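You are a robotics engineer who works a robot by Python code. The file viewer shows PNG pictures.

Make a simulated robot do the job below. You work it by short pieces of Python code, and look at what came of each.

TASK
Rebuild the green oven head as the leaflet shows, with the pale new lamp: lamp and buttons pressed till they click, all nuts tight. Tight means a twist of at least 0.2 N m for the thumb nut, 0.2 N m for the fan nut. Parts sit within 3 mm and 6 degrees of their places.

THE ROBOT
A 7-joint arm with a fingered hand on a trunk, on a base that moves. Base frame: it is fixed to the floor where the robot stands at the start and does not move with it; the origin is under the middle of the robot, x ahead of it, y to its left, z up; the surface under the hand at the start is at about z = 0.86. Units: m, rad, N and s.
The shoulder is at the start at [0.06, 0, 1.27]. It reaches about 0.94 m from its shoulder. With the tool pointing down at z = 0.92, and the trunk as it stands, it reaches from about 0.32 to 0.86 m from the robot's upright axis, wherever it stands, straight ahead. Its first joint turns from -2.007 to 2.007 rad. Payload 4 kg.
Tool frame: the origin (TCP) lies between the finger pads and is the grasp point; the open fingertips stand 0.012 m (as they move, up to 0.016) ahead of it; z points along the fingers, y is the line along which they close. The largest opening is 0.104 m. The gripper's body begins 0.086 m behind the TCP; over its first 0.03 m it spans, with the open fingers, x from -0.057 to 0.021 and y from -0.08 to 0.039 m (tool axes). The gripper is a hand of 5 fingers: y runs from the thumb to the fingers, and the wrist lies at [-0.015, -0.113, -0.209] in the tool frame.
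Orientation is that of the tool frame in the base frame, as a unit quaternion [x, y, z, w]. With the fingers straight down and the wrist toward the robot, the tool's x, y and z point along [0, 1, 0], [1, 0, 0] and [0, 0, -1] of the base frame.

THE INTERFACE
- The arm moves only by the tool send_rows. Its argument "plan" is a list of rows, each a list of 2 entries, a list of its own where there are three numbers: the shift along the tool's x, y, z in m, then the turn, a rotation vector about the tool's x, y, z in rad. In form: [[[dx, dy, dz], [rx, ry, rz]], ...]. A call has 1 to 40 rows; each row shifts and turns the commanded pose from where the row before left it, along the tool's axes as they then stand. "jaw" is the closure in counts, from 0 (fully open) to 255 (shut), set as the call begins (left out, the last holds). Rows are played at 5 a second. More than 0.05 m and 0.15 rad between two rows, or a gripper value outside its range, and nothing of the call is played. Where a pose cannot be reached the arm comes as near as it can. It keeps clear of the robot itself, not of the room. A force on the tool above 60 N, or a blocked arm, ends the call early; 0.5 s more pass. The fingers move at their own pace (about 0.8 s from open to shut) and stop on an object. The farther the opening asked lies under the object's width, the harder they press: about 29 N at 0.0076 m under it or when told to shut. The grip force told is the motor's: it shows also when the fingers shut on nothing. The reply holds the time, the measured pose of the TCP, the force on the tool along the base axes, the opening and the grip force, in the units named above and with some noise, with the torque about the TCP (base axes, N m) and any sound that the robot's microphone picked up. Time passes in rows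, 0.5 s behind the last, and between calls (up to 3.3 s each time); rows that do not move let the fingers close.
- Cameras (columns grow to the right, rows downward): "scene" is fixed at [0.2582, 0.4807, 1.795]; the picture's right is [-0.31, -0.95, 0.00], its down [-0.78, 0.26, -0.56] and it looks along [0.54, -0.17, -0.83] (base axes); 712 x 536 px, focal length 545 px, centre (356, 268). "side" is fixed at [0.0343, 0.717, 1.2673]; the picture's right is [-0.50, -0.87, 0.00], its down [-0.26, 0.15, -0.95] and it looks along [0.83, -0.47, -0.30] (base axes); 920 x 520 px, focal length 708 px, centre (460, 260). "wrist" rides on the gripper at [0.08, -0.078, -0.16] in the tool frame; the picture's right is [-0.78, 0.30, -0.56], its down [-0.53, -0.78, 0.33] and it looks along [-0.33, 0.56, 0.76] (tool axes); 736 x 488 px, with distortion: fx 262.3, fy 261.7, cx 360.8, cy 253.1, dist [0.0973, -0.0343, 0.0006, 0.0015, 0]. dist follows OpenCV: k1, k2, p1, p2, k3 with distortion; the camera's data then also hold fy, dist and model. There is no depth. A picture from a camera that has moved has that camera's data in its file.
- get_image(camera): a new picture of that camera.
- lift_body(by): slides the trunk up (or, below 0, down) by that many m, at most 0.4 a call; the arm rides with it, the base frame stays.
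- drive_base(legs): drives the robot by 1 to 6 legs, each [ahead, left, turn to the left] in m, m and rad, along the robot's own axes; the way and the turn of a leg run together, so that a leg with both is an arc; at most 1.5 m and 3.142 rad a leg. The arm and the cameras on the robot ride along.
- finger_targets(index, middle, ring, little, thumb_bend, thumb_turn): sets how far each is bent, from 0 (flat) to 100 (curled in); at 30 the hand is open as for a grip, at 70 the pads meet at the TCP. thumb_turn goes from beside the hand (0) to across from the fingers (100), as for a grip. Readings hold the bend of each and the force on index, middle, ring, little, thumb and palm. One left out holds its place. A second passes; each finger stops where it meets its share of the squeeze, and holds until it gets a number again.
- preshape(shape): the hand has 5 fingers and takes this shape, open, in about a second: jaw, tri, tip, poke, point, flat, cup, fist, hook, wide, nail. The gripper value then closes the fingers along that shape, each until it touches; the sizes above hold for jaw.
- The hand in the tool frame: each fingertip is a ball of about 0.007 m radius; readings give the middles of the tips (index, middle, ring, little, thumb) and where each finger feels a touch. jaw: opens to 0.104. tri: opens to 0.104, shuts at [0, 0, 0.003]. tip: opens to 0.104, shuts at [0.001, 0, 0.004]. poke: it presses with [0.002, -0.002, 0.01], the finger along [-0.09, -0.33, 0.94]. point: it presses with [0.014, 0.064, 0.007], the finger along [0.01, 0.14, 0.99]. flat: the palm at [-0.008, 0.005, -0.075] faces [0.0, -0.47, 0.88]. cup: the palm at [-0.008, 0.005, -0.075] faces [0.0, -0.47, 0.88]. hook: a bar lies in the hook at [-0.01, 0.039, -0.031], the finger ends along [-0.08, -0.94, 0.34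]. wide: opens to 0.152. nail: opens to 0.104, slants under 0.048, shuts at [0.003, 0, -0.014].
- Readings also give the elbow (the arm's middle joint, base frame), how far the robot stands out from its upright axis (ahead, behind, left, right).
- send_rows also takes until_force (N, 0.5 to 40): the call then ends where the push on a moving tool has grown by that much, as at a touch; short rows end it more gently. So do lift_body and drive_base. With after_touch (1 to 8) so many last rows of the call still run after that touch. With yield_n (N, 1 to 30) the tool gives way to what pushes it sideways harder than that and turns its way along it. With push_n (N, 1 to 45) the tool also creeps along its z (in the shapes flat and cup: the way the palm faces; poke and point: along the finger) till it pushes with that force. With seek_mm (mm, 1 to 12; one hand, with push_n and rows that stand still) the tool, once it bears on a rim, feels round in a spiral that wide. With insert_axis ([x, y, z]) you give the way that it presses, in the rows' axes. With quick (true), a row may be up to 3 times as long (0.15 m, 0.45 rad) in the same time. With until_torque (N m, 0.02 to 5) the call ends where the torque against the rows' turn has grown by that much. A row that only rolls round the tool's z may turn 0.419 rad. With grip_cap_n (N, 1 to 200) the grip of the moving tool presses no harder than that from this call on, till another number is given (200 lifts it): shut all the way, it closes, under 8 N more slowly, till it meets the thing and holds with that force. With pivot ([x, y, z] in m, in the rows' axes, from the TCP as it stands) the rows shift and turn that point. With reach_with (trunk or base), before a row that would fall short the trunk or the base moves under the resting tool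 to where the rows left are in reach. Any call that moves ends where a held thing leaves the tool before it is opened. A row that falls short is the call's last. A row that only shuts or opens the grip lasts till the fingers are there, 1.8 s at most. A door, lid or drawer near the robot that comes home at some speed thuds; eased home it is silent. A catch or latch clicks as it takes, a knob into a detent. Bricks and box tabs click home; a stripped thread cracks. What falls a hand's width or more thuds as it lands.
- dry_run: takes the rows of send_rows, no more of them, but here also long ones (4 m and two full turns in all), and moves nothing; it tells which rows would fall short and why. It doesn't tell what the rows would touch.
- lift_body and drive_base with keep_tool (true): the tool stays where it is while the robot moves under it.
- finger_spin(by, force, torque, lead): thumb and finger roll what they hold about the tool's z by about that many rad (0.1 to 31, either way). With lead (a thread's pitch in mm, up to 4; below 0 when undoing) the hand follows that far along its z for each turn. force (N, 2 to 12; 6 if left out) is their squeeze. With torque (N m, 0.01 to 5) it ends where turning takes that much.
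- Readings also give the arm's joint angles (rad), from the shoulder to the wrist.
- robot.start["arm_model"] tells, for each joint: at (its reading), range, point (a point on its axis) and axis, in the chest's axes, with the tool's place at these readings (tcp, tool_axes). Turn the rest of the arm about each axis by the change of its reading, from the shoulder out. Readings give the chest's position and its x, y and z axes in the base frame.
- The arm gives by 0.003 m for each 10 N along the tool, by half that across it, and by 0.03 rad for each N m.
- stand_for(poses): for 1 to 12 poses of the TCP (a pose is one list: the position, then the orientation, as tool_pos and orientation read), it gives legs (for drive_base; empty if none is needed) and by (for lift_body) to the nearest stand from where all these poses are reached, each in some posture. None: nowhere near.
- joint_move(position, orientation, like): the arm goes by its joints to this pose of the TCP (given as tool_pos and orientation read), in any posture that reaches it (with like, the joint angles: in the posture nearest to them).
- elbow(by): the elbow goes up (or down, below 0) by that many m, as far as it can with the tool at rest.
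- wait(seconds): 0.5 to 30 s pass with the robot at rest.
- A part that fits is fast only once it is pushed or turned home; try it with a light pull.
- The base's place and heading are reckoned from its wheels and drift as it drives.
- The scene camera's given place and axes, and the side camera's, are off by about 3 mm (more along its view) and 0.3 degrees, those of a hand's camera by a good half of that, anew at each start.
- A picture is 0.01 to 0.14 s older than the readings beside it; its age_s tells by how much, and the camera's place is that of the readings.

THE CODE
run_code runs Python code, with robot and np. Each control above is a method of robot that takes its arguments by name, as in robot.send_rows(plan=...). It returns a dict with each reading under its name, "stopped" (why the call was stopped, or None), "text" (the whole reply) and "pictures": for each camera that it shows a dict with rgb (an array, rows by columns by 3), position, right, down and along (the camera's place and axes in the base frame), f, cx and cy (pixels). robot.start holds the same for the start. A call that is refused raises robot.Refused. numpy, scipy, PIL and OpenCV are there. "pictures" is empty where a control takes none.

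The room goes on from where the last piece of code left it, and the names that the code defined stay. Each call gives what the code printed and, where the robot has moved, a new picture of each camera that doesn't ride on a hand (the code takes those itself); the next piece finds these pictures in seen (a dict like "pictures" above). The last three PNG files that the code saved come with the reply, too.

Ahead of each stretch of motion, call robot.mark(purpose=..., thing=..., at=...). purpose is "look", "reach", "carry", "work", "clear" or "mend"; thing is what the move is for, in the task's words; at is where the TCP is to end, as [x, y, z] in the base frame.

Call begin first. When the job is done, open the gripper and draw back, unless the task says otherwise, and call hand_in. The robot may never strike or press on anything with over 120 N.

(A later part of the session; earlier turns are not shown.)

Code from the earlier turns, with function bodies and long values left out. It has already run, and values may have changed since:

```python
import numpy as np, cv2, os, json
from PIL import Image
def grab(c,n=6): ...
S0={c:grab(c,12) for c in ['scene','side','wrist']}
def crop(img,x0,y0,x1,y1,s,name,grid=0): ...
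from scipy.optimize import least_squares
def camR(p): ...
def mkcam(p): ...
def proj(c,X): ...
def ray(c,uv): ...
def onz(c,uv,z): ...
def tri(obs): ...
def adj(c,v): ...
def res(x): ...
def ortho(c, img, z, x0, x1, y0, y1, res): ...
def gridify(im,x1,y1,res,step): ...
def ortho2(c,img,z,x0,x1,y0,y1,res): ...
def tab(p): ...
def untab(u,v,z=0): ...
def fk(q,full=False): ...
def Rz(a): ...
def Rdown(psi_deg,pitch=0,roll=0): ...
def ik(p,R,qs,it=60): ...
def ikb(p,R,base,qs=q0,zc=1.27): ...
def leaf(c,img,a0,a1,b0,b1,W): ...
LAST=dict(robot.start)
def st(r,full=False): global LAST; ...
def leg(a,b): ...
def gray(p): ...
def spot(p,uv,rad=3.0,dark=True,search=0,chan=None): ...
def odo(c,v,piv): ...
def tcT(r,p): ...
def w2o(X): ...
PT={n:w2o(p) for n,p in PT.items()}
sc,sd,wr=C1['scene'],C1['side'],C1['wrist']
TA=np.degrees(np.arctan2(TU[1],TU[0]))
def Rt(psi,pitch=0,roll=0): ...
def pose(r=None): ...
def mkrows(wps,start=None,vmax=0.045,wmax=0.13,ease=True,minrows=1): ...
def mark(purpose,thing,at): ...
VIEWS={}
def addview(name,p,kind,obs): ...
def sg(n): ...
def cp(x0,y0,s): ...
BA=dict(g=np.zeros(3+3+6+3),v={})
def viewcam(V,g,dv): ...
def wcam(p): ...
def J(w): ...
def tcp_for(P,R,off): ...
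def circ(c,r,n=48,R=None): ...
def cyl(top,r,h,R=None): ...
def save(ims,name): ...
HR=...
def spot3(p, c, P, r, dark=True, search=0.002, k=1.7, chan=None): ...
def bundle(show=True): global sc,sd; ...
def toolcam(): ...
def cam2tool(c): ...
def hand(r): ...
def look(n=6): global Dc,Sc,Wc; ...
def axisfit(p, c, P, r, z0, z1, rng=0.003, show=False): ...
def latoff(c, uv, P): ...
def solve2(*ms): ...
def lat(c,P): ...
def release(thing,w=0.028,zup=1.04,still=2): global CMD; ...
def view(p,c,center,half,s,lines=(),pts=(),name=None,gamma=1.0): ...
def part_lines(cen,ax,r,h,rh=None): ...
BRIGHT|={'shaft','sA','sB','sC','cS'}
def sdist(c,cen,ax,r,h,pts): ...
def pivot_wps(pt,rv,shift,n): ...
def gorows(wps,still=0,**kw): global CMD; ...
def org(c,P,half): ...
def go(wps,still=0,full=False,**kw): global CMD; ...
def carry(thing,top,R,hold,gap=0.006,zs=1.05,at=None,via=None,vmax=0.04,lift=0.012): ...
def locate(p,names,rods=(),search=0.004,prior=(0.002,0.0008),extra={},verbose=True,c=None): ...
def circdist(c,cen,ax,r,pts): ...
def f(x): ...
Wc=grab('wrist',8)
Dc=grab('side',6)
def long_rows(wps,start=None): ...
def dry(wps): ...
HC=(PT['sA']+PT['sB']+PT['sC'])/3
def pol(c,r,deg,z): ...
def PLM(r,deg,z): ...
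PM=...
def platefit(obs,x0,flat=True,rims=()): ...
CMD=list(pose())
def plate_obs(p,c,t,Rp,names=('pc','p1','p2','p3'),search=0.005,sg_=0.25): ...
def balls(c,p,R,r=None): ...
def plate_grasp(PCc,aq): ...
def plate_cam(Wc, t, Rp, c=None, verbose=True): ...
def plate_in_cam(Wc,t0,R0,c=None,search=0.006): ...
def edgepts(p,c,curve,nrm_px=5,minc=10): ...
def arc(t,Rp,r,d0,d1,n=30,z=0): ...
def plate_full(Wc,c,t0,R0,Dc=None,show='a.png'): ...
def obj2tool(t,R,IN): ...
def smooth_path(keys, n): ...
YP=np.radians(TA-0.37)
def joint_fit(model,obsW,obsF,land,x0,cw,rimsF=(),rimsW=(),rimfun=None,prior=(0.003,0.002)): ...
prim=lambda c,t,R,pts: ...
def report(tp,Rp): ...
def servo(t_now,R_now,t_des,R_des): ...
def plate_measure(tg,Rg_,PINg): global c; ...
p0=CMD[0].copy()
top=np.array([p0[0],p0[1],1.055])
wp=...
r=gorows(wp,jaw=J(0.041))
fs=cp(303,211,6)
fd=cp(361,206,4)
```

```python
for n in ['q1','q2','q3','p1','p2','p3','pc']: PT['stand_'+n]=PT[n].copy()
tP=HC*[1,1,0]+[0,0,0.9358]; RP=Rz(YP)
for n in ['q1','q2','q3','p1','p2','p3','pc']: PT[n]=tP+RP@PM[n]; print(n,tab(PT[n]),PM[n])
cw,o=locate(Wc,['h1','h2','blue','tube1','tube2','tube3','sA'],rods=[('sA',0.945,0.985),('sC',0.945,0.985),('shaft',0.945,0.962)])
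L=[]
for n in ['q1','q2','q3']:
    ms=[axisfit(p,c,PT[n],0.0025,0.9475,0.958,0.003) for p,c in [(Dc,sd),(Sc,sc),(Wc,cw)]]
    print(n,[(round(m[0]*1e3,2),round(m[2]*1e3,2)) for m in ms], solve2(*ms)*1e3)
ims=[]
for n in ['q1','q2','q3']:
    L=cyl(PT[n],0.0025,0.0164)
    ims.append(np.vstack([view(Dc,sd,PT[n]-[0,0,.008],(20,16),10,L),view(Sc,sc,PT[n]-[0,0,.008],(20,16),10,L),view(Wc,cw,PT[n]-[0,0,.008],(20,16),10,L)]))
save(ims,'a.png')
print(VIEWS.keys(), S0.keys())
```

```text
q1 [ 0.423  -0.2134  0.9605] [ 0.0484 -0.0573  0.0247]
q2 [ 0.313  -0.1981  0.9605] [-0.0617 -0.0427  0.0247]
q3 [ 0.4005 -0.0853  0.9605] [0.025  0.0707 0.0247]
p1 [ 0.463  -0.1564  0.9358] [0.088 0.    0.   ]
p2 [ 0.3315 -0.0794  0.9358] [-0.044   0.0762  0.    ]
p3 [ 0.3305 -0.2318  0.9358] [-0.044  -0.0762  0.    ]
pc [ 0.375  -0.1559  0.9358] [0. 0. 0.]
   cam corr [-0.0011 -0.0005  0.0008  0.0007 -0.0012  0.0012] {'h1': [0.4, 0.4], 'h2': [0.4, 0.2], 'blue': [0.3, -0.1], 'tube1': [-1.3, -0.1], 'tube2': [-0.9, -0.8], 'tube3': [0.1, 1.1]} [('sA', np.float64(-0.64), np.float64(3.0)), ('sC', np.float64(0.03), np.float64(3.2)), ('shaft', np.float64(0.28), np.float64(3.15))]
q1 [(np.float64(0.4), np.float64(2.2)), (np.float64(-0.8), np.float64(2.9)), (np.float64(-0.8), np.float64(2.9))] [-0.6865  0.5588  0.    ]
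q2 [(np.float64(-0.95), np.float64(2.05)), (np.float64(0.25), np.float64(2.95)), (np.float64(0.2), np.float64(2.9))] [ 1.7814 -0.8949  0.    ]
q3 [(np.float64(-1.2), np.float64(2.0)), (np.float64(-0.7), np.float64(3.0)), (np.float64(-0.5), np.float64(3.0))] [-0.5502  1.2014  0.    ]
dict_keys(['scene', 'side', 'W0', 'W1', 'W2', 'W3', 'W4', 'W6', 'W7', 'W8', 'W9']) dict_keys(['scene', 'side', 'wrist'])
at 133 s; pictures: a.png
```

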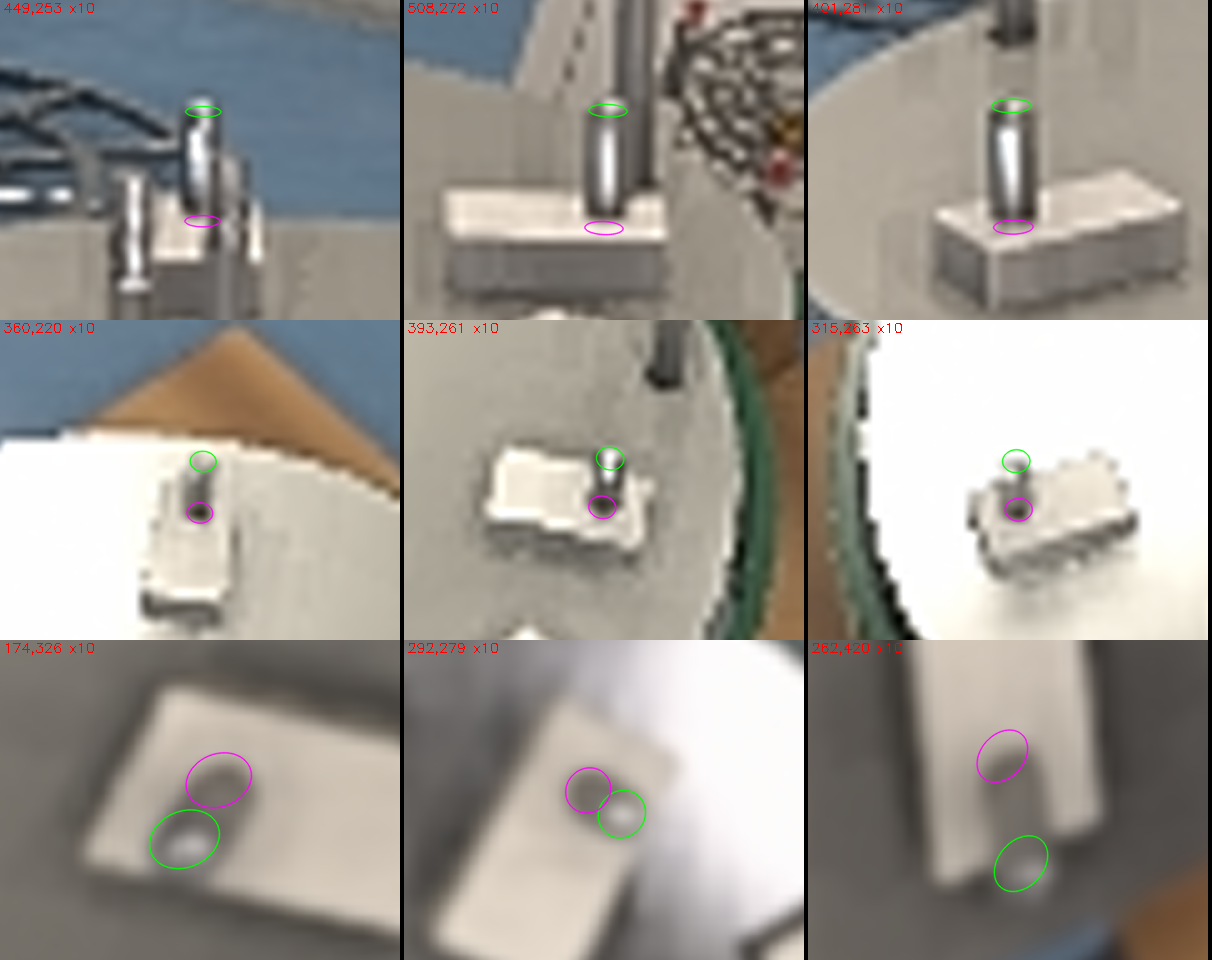

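```python
tP=HC*[1,1,0]+[0,0,0.937]
for n in ['q1','q2','q3','p1','p2','p3','pc']: PT[n]=tP+RP@PM[n]
print(BA.keys())
LC=untab(1.059,-0.293,0.878)
def vc(n):
    return viewcam(VIEWS[n],BA['g'],BA['loc'][n] if 'loc' in BA else np.zeros(6))
ims=[view(S0['scene'],sc,LC,(50,40),8)]
for n in ['W1','W2']:
    p=VIEWS[n]['pic']; c=wcam(p); print(n,tab(c['t']),proj(c,LC)); ims.append(view(p,c,LC,(60,64),5))
save(ims,'a.png')
save([view(Dc,sd,(735,200),(40,36),10),view(Dc,sd,(797,208),(40,36),10)],'b.png')
```

```text
dict_keys(['g', 'v'])
W1 [0.5547 0.0895 1.3141] [224.9945  34.7183]
W2 [0.7452 0.057  1.3148] [264.958  120.4213]
at 133 s; pictures: b.png
```

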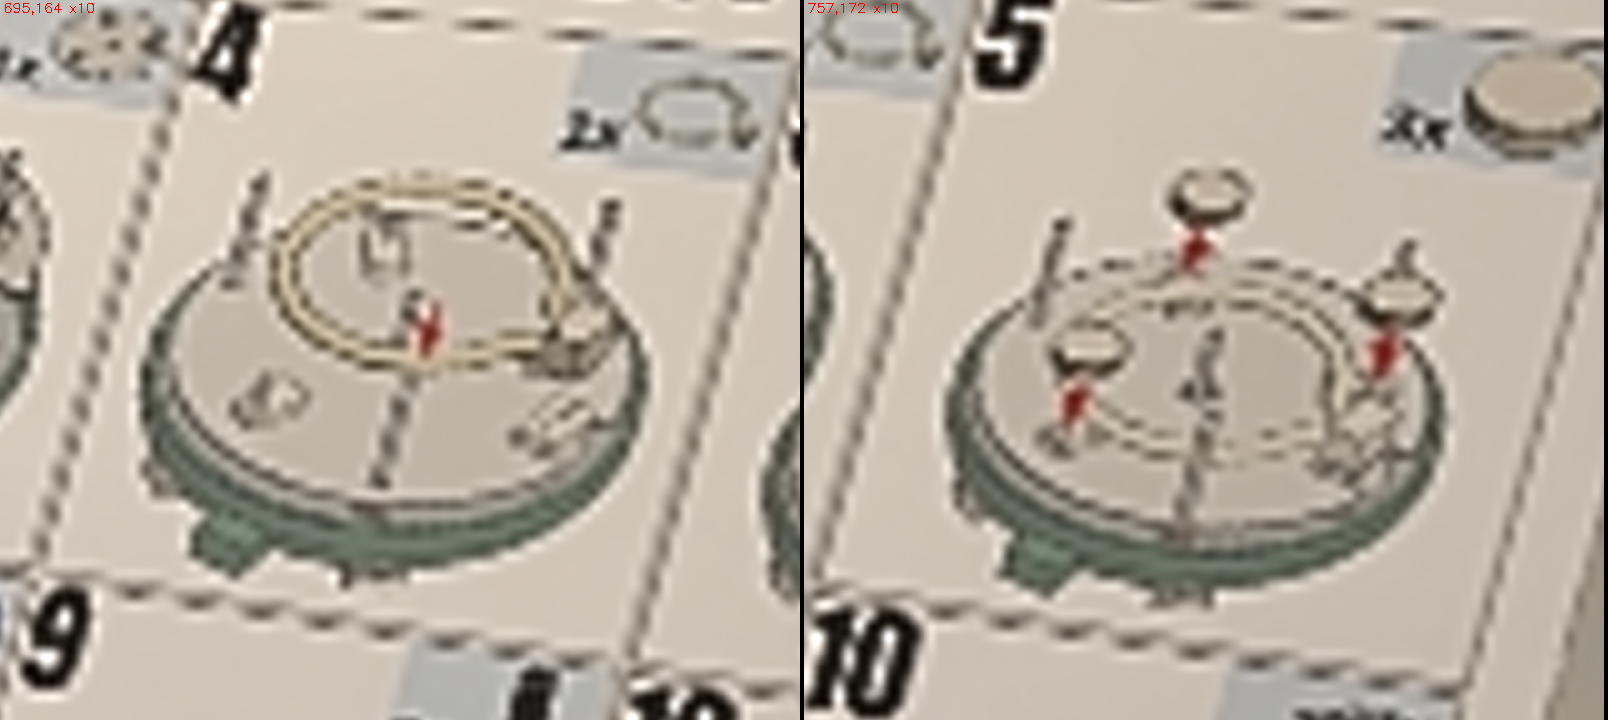

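```python
save(ims,'lamp1.png')
import os; print(os.getcwd())
```

```text
/workdir/runs/start0
at 133 s; pictures: none, as the robot has not moved
```

```python
save(ims[:1],'a.png'); save(ims[1:],'b.png')
```

```text
at 133 s; pictures: a.png, b.png
```

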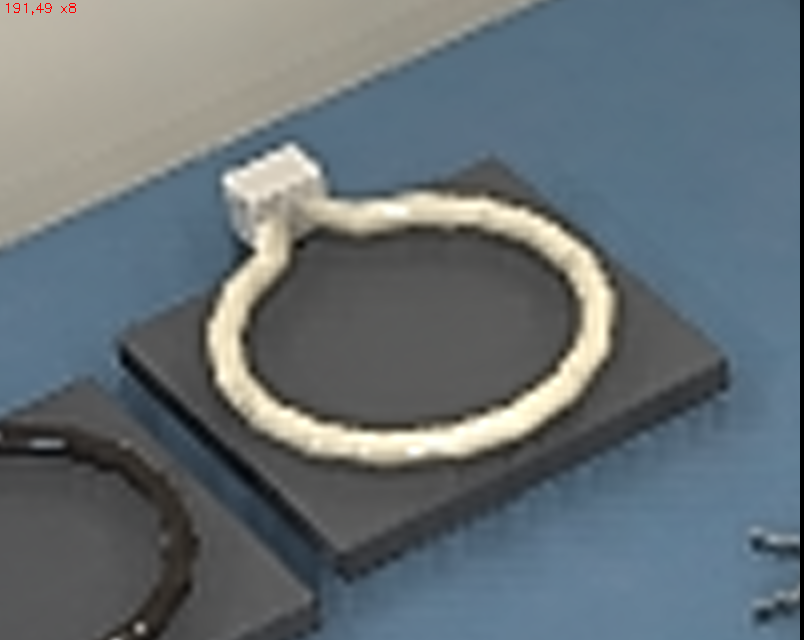

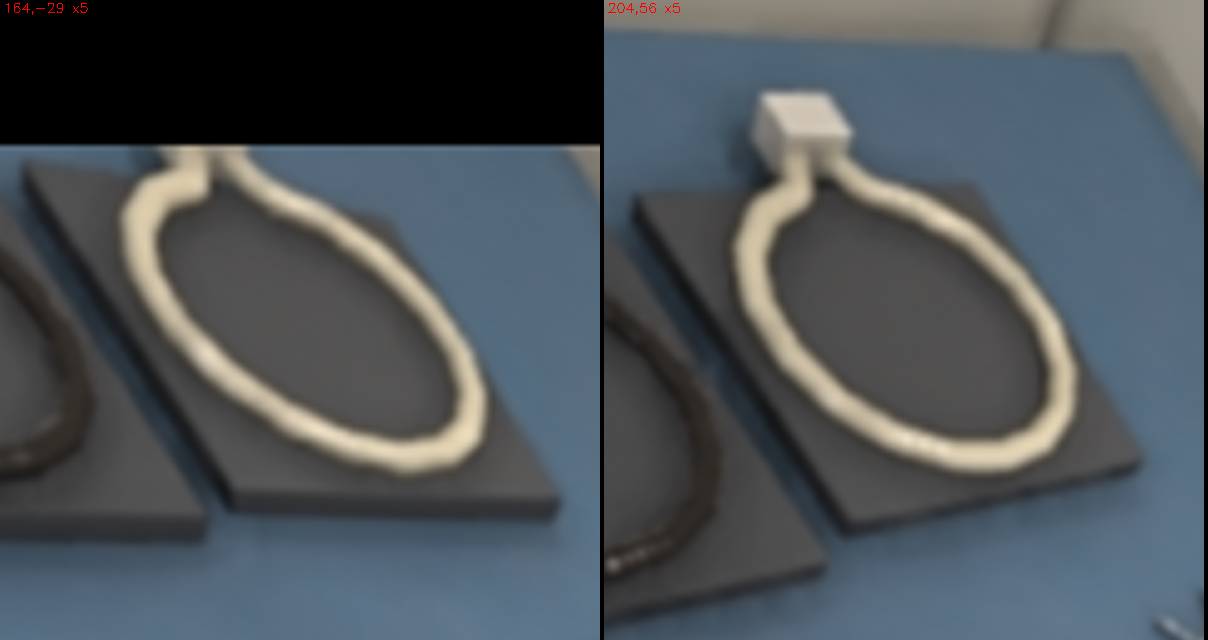

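```python
LC=untab(1.059,-0.293,0.876)
mark('reach','pale new lamp',pol(LC,0.062,152,0.876))
r=st(robot.preshape(shape='nail'),True)
look(6)
p,R=pose()
cw=wcam(Wc)
save([view(Dc,sd,p+[0,0,0.03],(70,70),6),view(Wc,cw,p,(90,90),4.5)],'a.png')
```

```text
time: 133.5
tool_pos: [0.748, 0.1941, 1.055]
orientation: [0.929, -0.308, 0.067, -0.195]
ft_force: [0.1, -0.8, 0.4]
wrist_torque: [0.01, -0.01, 0.04]
grip_width: 0.0936
finger_force: 0.1
shape: nail
bend: [31.0, 92.0, 95.0, 96.0, 33.0, 97.0]
finger forces: [0.0, 0.1, 0.1, 0.1, 0.0, 0.0]
fingertips: [[-0.0003, 0.0576, 0.0023], [-0.0076, -0.003, -0.0451], [-0.0253, -0.0071, -0.0549], [-0.0357, -0.0085, -0.0621], [0.0008, -0.059, 0.0017]]
joint angles: [1.276, 0.768, 0.735, 1.785, -0.972, 0.81, 1.503]
elbow: [0.5866, 0.4308, 1.5221]
trunk travel left (down, up): [-0.851, 0.139]
robot x, y, heading: [0.6341, 0.6925, -0.696]
stands out: [0.435, 0.276, 0.276, 0.386]
chest position: [0.6328, 0.6909, 1.2705]
chest axes: [[0.7705, -0.6374, -0.0009], [0.6374, 0.7705, 0.0007], [0.0003, -0.0011, 1.0]]
at 141 s; pictures: scene, side, a.png
```

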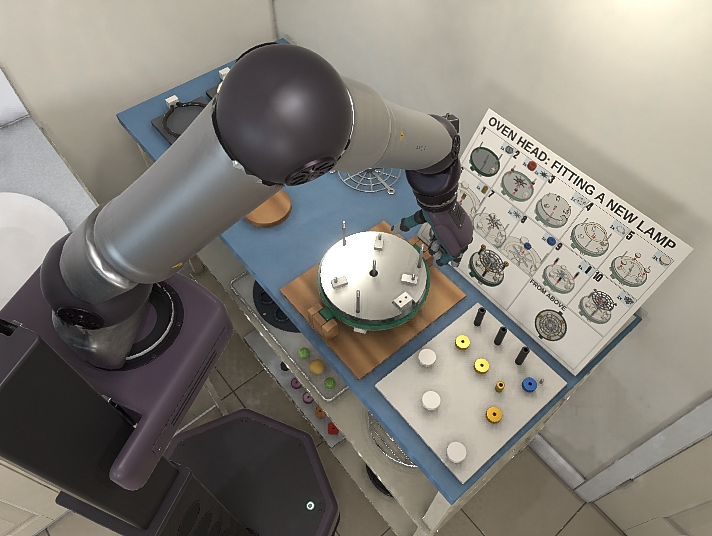

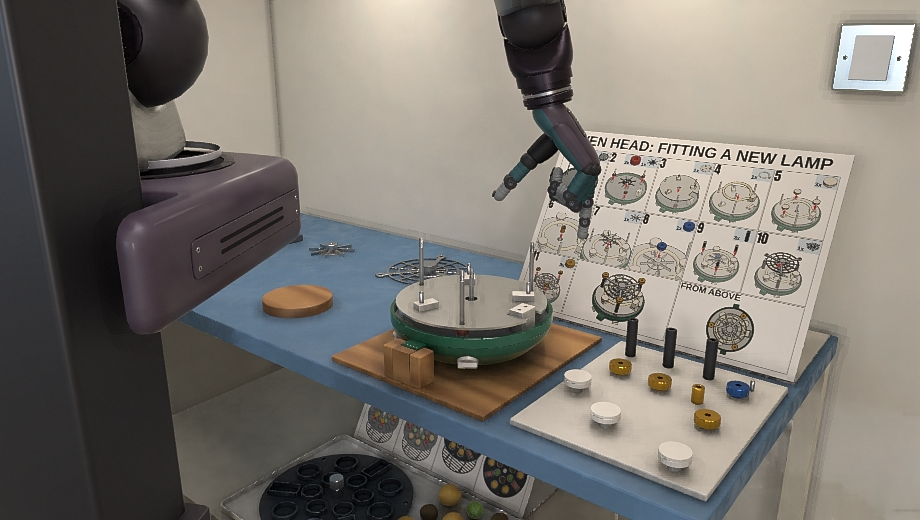

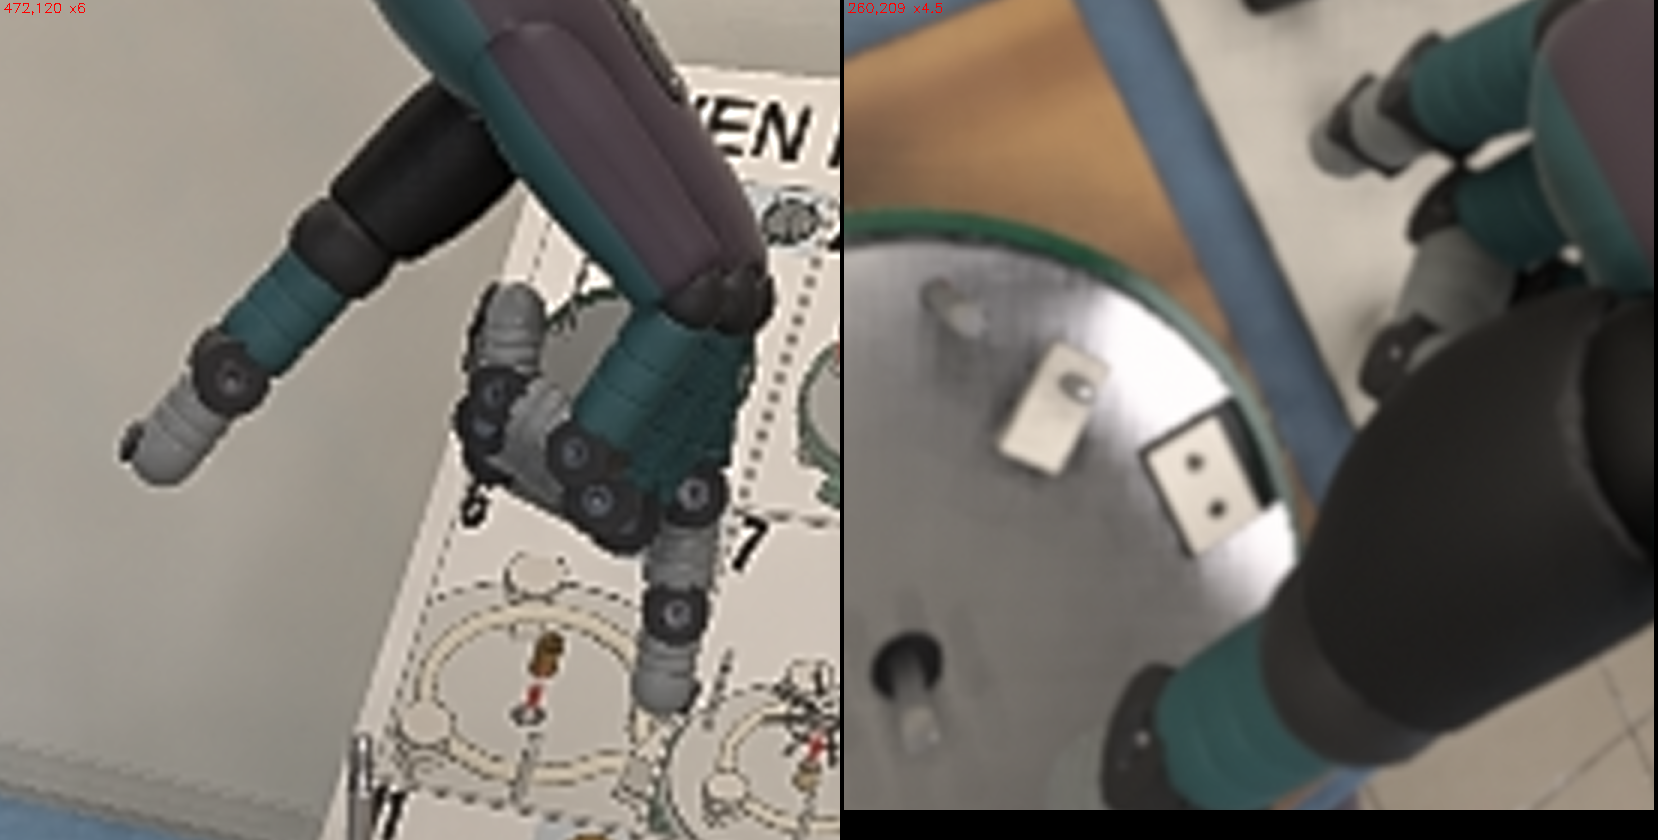

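```python
print(BA['v'].keys() if isinstance(BA['v'],dict) else type(BA['v']))
def vcam(n): return viewcam(VIEWS[n],BA['g'],BA['v'][n])
def ridge(p,c,curve,w=6,sign=1):
    # centre of a bright tube across the projected curve
    uv=proj(c,curve); tn=np.gradient(uv,axis=0); tn/=np.linalg.norm(tn,axis=1,keepdims=True); n=np.stack([tn[:,1],-tn[:,0]],1)
    s=np.arange(-w,w+.01,0.1); G=uv[:,None,:]+s[None,:,None]*n[:,None,:]-0.5
    src=p['f32'] if 'f32' in p else p['rgb'].astype(np.float32); H_,W_=src.shape[:2]
    ok=(G.min((1,2))>1)&(G[...,0].max(1)<W_-2)&(G[...,1].max(1)<H_-2)
    im=cv2.remap(src,G[...,0].astype(np.float32),G[...,1].astype(np.float32),cv2.INTER_CUBIC)[...,0]
    out=[]
    for i in np.where(ok)[0]:
        v=im[i]; lo=max(v[:5].mean(),v[-5:].mean()); hi=np.percentile(v,85)
        if hi-lo<45: continue
        m=np.where(v>lo+0.4*(hi-lo))[0]; a,b=s[m[0]],s[m[-1]]
        out.append((uv[i]+n[i]*(a+b)/2,b-a))
    return np.array([o[0] for o in out]),np.array([o[1] for o in out])
def cdist(c,curve,pts):
    uv=proj(c,curve); d=np.asarray(pts)[:,None,:]-uv[None]; i=np.clip(np.argmin((d**2).sum(2),1),1,len(uv)-2)
    t=uv[i+1]-uv[i-1]; t/=np.linalg.norm(t,axis=1,keepdims=True); e=pts-uv[i]; return e[:,0]*t[:,1]-e[:,1]*t[:,0]
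RT=Rz(np.radians(TA)) if abs(TA)>3.2 else Rz(TA)
obs=[]
for p,c,w in [(S0['scene'],sc,6),(VIEWS['W2']['pic'],vcam('W2'),7),(VIEWS['W1']['pic'],vcam('W1'),7)]:
    pts,wd=ridge(p,c,arc(LC,RT,0.062,35,325,60),w); obs.append((c,pts)); print(len(pts),np.median(wd),np.median(wd)/c['fx']*((LC-c['t'])@c['R'][:,2]))
s=least_squares(lambda x: np.concatenate([cdist(c,arc(x[:3],RT,x[3],0,360,720),pts) for c,pts in obs]),np.r_[LC,0.062],x_scale=1e-3,loss='soft_l1',f_scale=0.5)
print(tab(s.x[:3]),s.x[3],np.std(s.fun))
for c,pts in obs:
    s1=least_squares(lambda x: cdist(c,arc(np.r_[x[:2],0.876],RT,x[2],0,360,720),pts),np.r_[LC[:2],0.062],x_scale=1e-3,loss='soft_l1',f_scale=0.5); print(tab(np.r_[s1.x[:2],0.876]),s1.x[2],np.std(s1.fun))
for al in (142,152,160):
    G=pol(LC,0.062,al,0.867); Rg=Rt(al-180)
    print(al); dry([(untab(0.6,-0.2,1.08),Rt(-100,10)),(G+[0,0,0.08],Rg),(G,Rg)])
```

```text
dict_keys(['scene', 'side', 'W0', 'W1', 'W2', 'W3', 'W4', 'W6', 'W7', 'W8', 'W9'])
60 3.699999999999987 0.009677907216975846
60 5.249999999999981 0.011013753554310196
60 5.1999999999999815 0.011213311243578779
[ 1.0559 -0.2952  0.8807] 0.060431476010904255 0.1930754424674739
[ 1.0606 -0.2974  0.876 ] 0.06063682667109291 0.12054800896345519
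[ 1.0595 -0.2992  0.876 ] 0.06127048154530605 0.12252972418482933
[ 1.0615 -0.2995  0.876 ] 0.06098373166806642 0.15723217044536714
142
every row is in reach

152
every row is in reach

160
would fall short: row 3 (row 3: joint 4 at its end (1 is at the shoulder); short by 0.041 m and 0.0 rad; the last pose is in reach with the trunk moved by -0.05 m; with reach_with the robot looks for a place from which the rows are in reach)
at 144 s; pictures: scene, side
```

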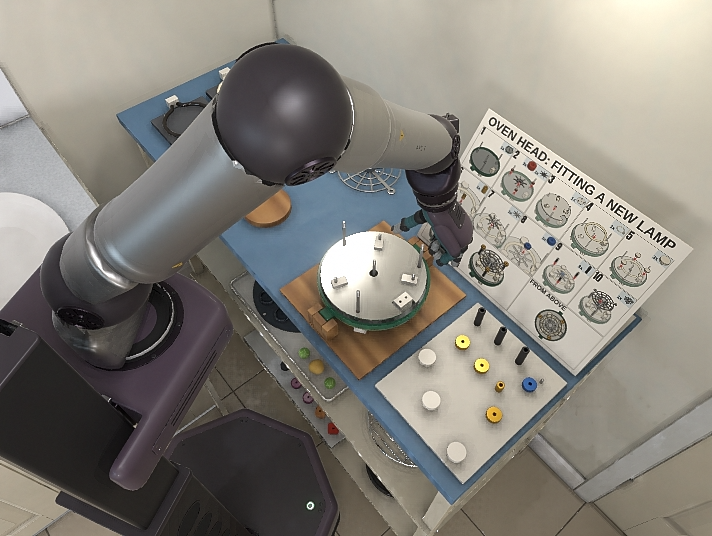

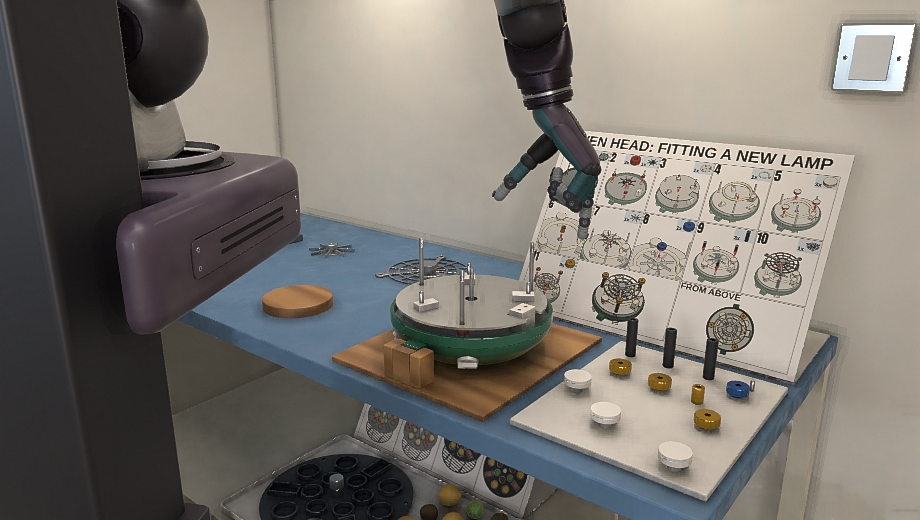

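```python
LC=untab(1.058,-0.2965,0.878); LR=0.0605
for ro in (10,-10): print(ro,(Rt(-30,0,ro)@np.array([0,0,-0.2]))@Rt(-30)[:,0])
ROLL=10 if (Rt(-30,0,10)@np.array([0,0,-0.2]))@Rt(-30)[:,0]>0 else -10
Rg=Rt(-30,0,ROLL); G=pol(LC,LR,150,0.878)
hov=tcp_for(G+[0,0,0.135],Rg,[0.002,0,-0.010])
wp=[(untab(0.45,-0.205,1.07),Rt(-120,17,ROLL*0.2)),(untab(0.80,-0.235,1.06),Rt(-60,3,ROLL*0.8)),(hov,Rg)]
t=robot.dry_run(plan=mkrows(wp)[0])['text']; print(t[:300])
if t.startswith('every row'):
    mark('reach','pale new lamp',tcp_for(G,Rg,[0.002,0,-0.010]))
    r=go(wp,jaw=J(0.022),still=1); hand(r); print(r['fingertips'])
    look(6); W11=Wc
    cw=wcam(Wc); Image.fromarray(Wc['rgb']).save('w.png')
    save([view(Wc,cw,LC,(130,110),4,[arc(LC,RT,LR,0,360,90)])],'a.png')
```

```text
10 -0.034729635533386066
-10 0.034729635533386066
every row is in reach
fingertips at the last pose, as now bent (base frame): [[1.481, 0.389, 1.003], [1.42, 0.398, 1.053], [1.415, 0.384, 1.063], [1.412, 0.374, 1.072], [1.365, 0.407, 1.003]]
t=151.1 tab [ 1.0049 -0.2694  1.0064] F [0.4, 0.1, -0.4] T [-0.02, -0.02, 0.05] w 0.0226 0.0 stop: None
   rows 19 err mm [1.  0.5 2.9] rot [-0.002 -0.001 -0.003] q [-0.11, 1.497, 1.019, 0.588, -1.34, 0.712, 0.162] []
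   tips [[2.5, 17.8, -14.1], [-8.4, -4.0, -46.8], [2.3, -18.8, -15.5]] ff [0.0, 0.0, 0.0, 0.0, 0.0, 0.0] touch None []
[[0.0025, 0.0178, -0.0141], [-0.0084, -0.004, -0.0468], [-0.0251, -0.0072, -0.0552], [-0.0357, -0.0085, -0.0621], [0.0023, -0.0188, -0.0155]]
at 151 s; pictures: scene, side, w.png, a.png
```

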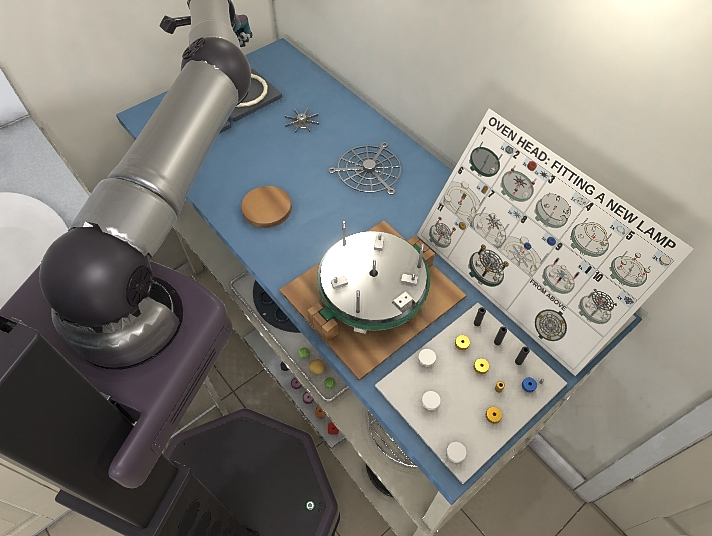

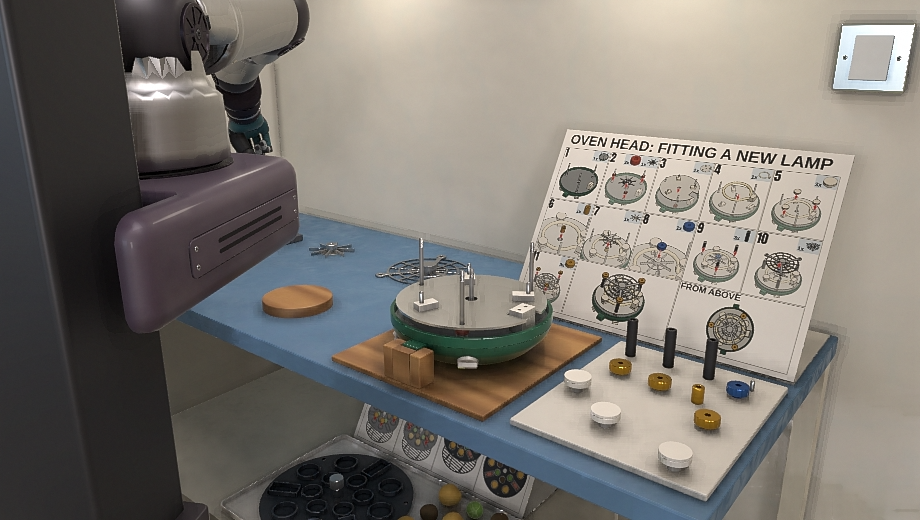

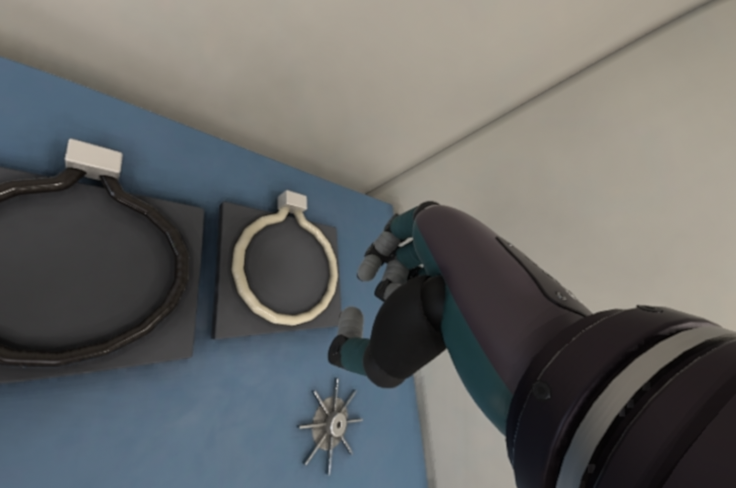

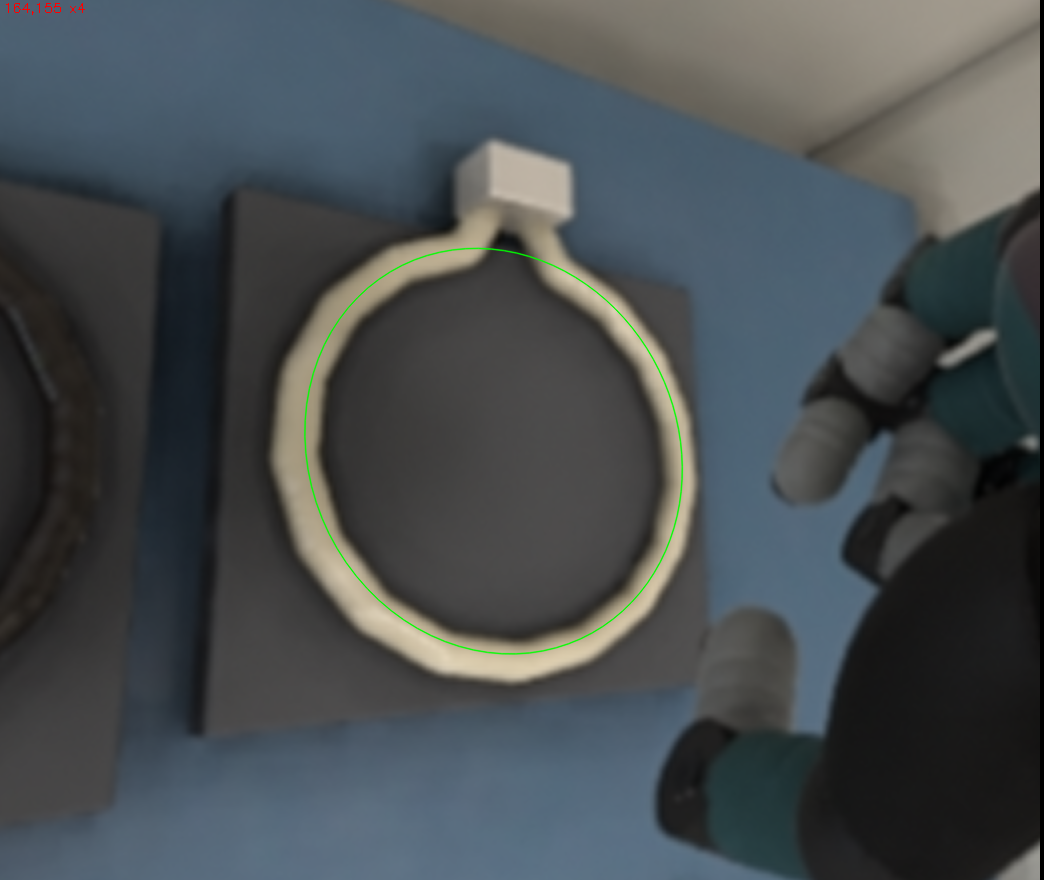

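```python
cw11=wcam(W11)
pts11,wd=ridge(W11,cw11,arc(LC+untab(-0.002,0.001,0)-untab(0,0,0),RT,LR,35,325,90),11)
s1=least_squares(lambda x: cdist(cw11,arc(x[:3],RT,LR,0,360,720),pts11),LC,x_scale=1e-3,loss='soft_l1',f_scale=0.5); print('free z',tab(s1.x),np.std(s1.fun))
o2=obs+[(cw11,pts11)]
s=least_squares(lambda x: np.concatenate([cdist(c,arc(x[:3],RT,x[3],0,360,720),pts) for c,pts in o2]),np.r_[LC,LR],x_scale=1e-3,loss='soft_l1',f_scale=0.5); print('all',tab(s.x[:3]),s.x[3],np.std(s.fun))
LC1=s.x[:3].copy(); LR=s.x[3]
def topview(p,c,cen,half,res=0.0002,Rr=None,lines=(),gamma=1.0):
    n=int(half/res); xs=np.arange(-n,n)*res+res/2; X,Y=np.meshgrid(xs,-xs); Rr=RT if Rr is None else Rr
    G=cen+X[...,None]*Rr[:,0]+Y[...,None]*Rr[:,1]; uv=proj(c,G)-0.5
    src=p['f32'] if 'f32' in p else p['rgb'].astype(np.float32)
    im=cv2.remap(src,uv[...,0].astype(np.float32),uv[...,1].astype(np.float32),cv2.INTER_CUBIC)
    im=np.ascontiguousarray((255*(np.clip(im,0,255)/255)**gamma).astype(np.uint8))
    for L in lines:
        d=(np.asarray(L)-cen)@Rr; q=np.stack([d[:,0]/res+n,-d[:,1]/res+n],1)-0.5; cv2.polylines(im,[np.int32(q*16)],False,(0,255,0),1,cv2.LINE_AA,4)
    return im
sp=[np.array([pol(LC1,0.05,a,LC1[2]),pol(LC1,0.054,a,LC1[2])]) for a in range(0,360,10)]
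save([topview(W11,cw11,LC1,0.1,0.00022,lines=[arc(LC1,RT,LR,0,360,90)]+sp),topview(S0['scene'],sc,LC1,0.1,0.00022,lines=[arc(LC1,RT,LR,0,360,90)])],'a.png')
save([view(W11,cw11,(292,203),(30,25),14),view(W11,cw11,(94,160),(45,35),10)],'b.png')
P=onz(cw11,pts11,LC1[2]); d=(P-LC1)@RT; print(np.c_[np.degrees(np.arctan2(d[:,1],d[:,0]))%360,np.hypot(d[:,0],d[:,1])*1e3].round(1).tolist())
```

```text
free z [ 1.0557 -0.2938  0.8807] 0.2645404689744065
all [ 1.0554 -0.2939  0.8812] 0.06040032459280909 0.3591694358784556
[[35.2, 61.1], [38.5, 60.8], [41.8, 60.5], [45.1, 60.3], [48.3, 60.5], [51.6, 60.7], [54.8, 61.2], [58.1, 61.1], [61.4, 60.8], [64.6, 60.6], [67.9, 60.5], [71.2, 60.8], [74.4, 61.2], [77.7, 61.2], [80.9, 60.9], [84.2, 60.8], [87.4, 60.6], [90.6, 60.7], [93.9, 61.2], [97.1, 61.4], [100.4, 61.0], [103.6, 60.6], [106.8, 60.4], [110.1, 60.6], [113.3, 60.8], [116.5, 61.2], [119.8, 60.9], [123.0, 60.5], [126.2, 60.3], [129.5, 60.3], [132.7, 60.5], [136.0, 60.9], [139.2, 61.0], [142.4, 60.4], [145.7, 60.1], [148.9, 60.1], [152.2, 60.2], [155.4, 60.6], [158.6, 60.8], [161.9, 60.5], [165.1, 60.2], [168.4, 60.0], [171.6, 60.0], [174.9, 60.1], [178.1, 60.5], [181.4, 60.5], [184.6, 60.3], [187.8, 60.0], [191.1, 59.8], [194.3, 59.9], [197.6, 60.3], [200.9, 60.5], [204.1, 60.2], [207.3, 59.8], [210.6, 59.8], [213.8, 59.8], [217.1, 60.0], [220.5, 60.5], [223.8, 60.6], [226.9, 59.9], [230.1, 59.7], [233.5, 60.0], [236.8, 60.0], [240.1, 60.5], [243.4, 60.5], [246.6, 60.0], [249.8, 59.8], [253.0, 59.6], [256.4, 60.0], [259.7, 60.3], [263.0, 60.8], [266.2, 60.5], [269.4, 60.0], [272.7, 59.9], [276.0, 59.9], [279.2, 59.8], [282.5, 60.3], [285.8, 60.0], [289.1, 59.9], [292.3, 59.6], [295.6, 59.8], [298.9, 59.6], [302.1, 60.2], [305.4, 60.4], [308.7, 60.0], [312.0, 59.7], [315.3, 59.4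], [318.5, 59.5], [321.7, 60.2], [324.9, 60.6]]
at 151 s; pictures: a.png, b.png
```

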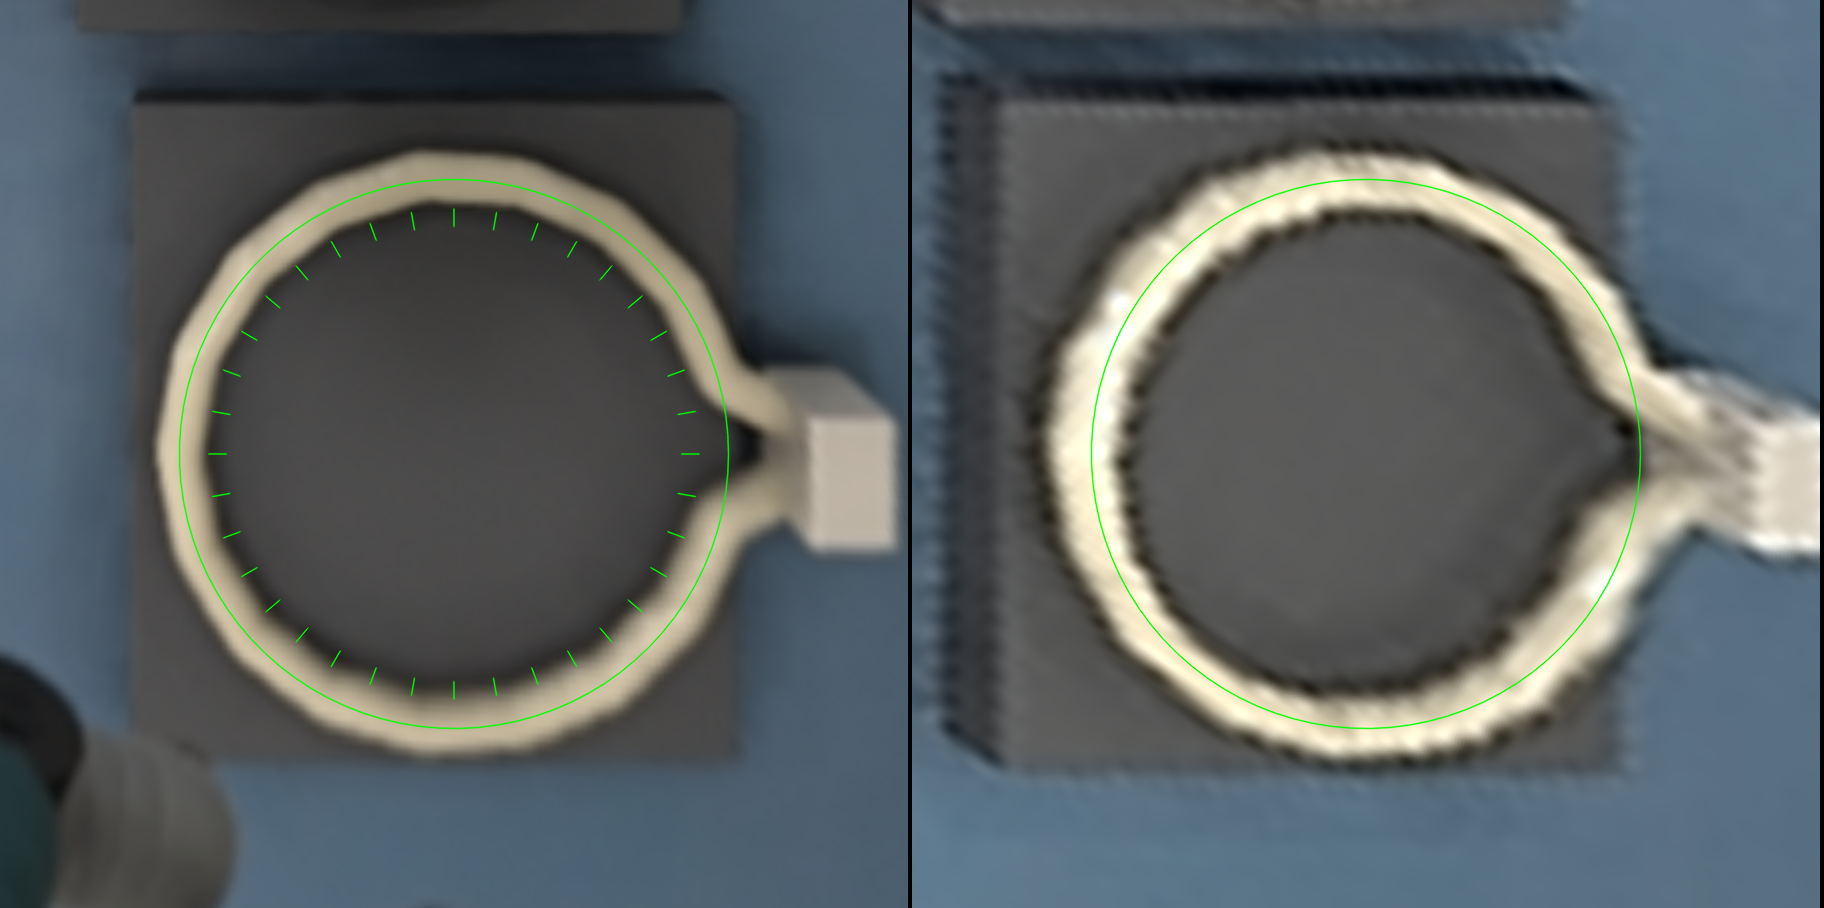

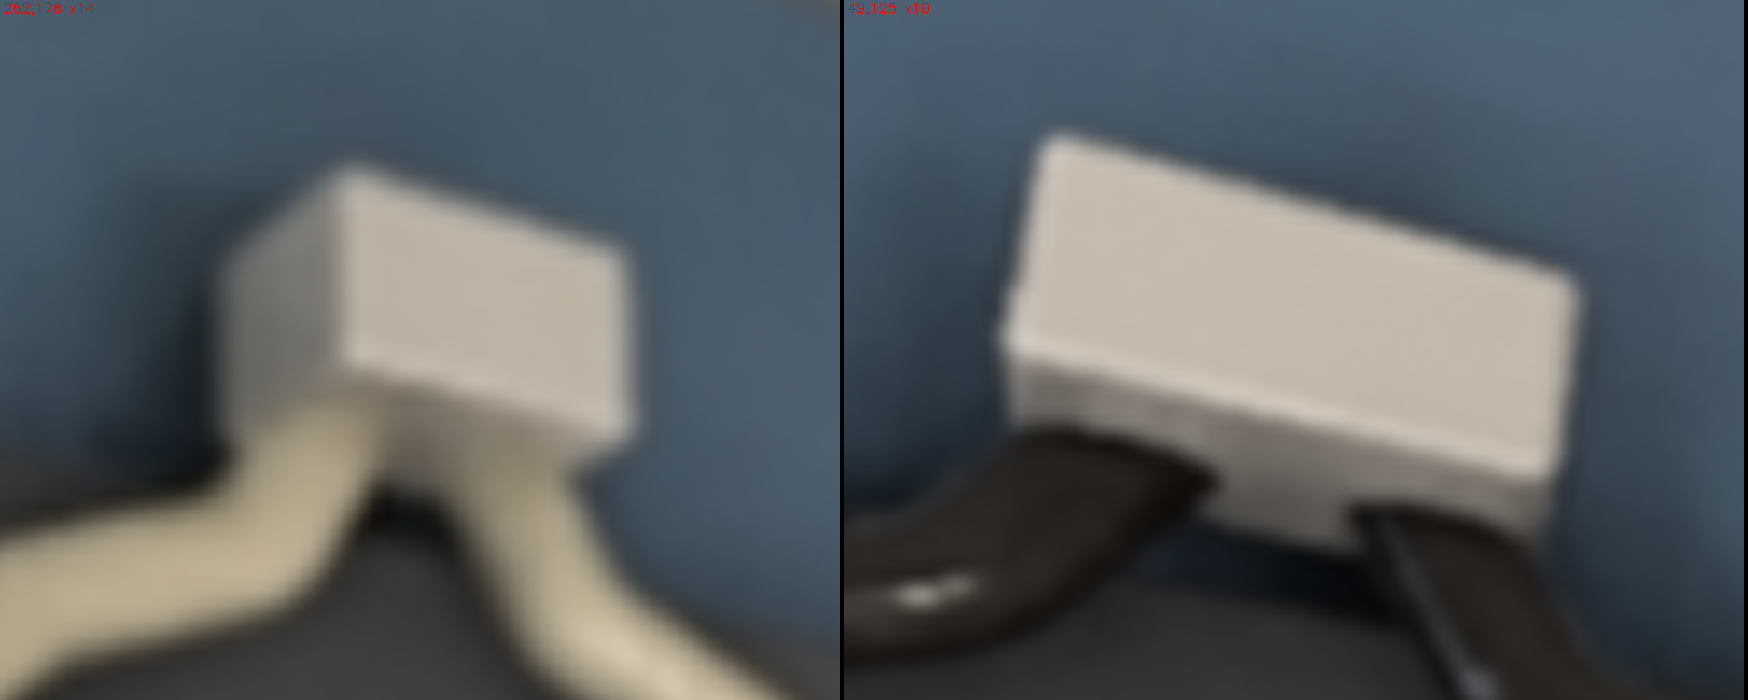

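```python
LC=untab(1.0555,-0.2939,0.881)
r=st(robot.lift_body(by=-0.10)); print(r['joint angles'],r['chest position'])
CMD=[CMD[0]+[0,0,-0.10],CMD[1]]; print(np.round((pose()[0]-CMD[0])*1e3,1))
look(6); W12=Wc; cw=wcam(Wc)
pts12,wd=ridge(Wc,cw,arc(LC,RT,LR,35,200,60),17)
s1=least_squares(lambda x: cdist(cw,arc(x[:3],RT,LR,0,360,720),pts12),LC,x_scale=1e-3,loss='soft_l1',f_scale=0.5); print('free z',tab(s1.x),np.std(s1.fun),len(pts12))
p,R=cam2tool(cw)
G=pol(LC,0.0601,148.3,0.881)
save([view(Wc,cw,(320,260),(170,130),4,[arc(LC,RT,LR,0,360,90)]+balls(cw,p,R)[::2],[G])],'a.png')
```

```text
t=152.9 tab [ 1.0046 -0.2688  0.9055] F [-0.8, 0.6, 0.6] T [0.03, 0.02, -0.02] w 0.0226 0.0 stop: None
[-0.105, 1.513, 1.066, 0.581, -1.388, 0.724, 0.164] [0.6361, 0.6914, 1.1718]
[0.5 0.9 2. ]
free z [ 1.0571 -0.2925  0.8797] 0.5475980169131835 53
at 153 s; pictures: scene, side, a.png
```

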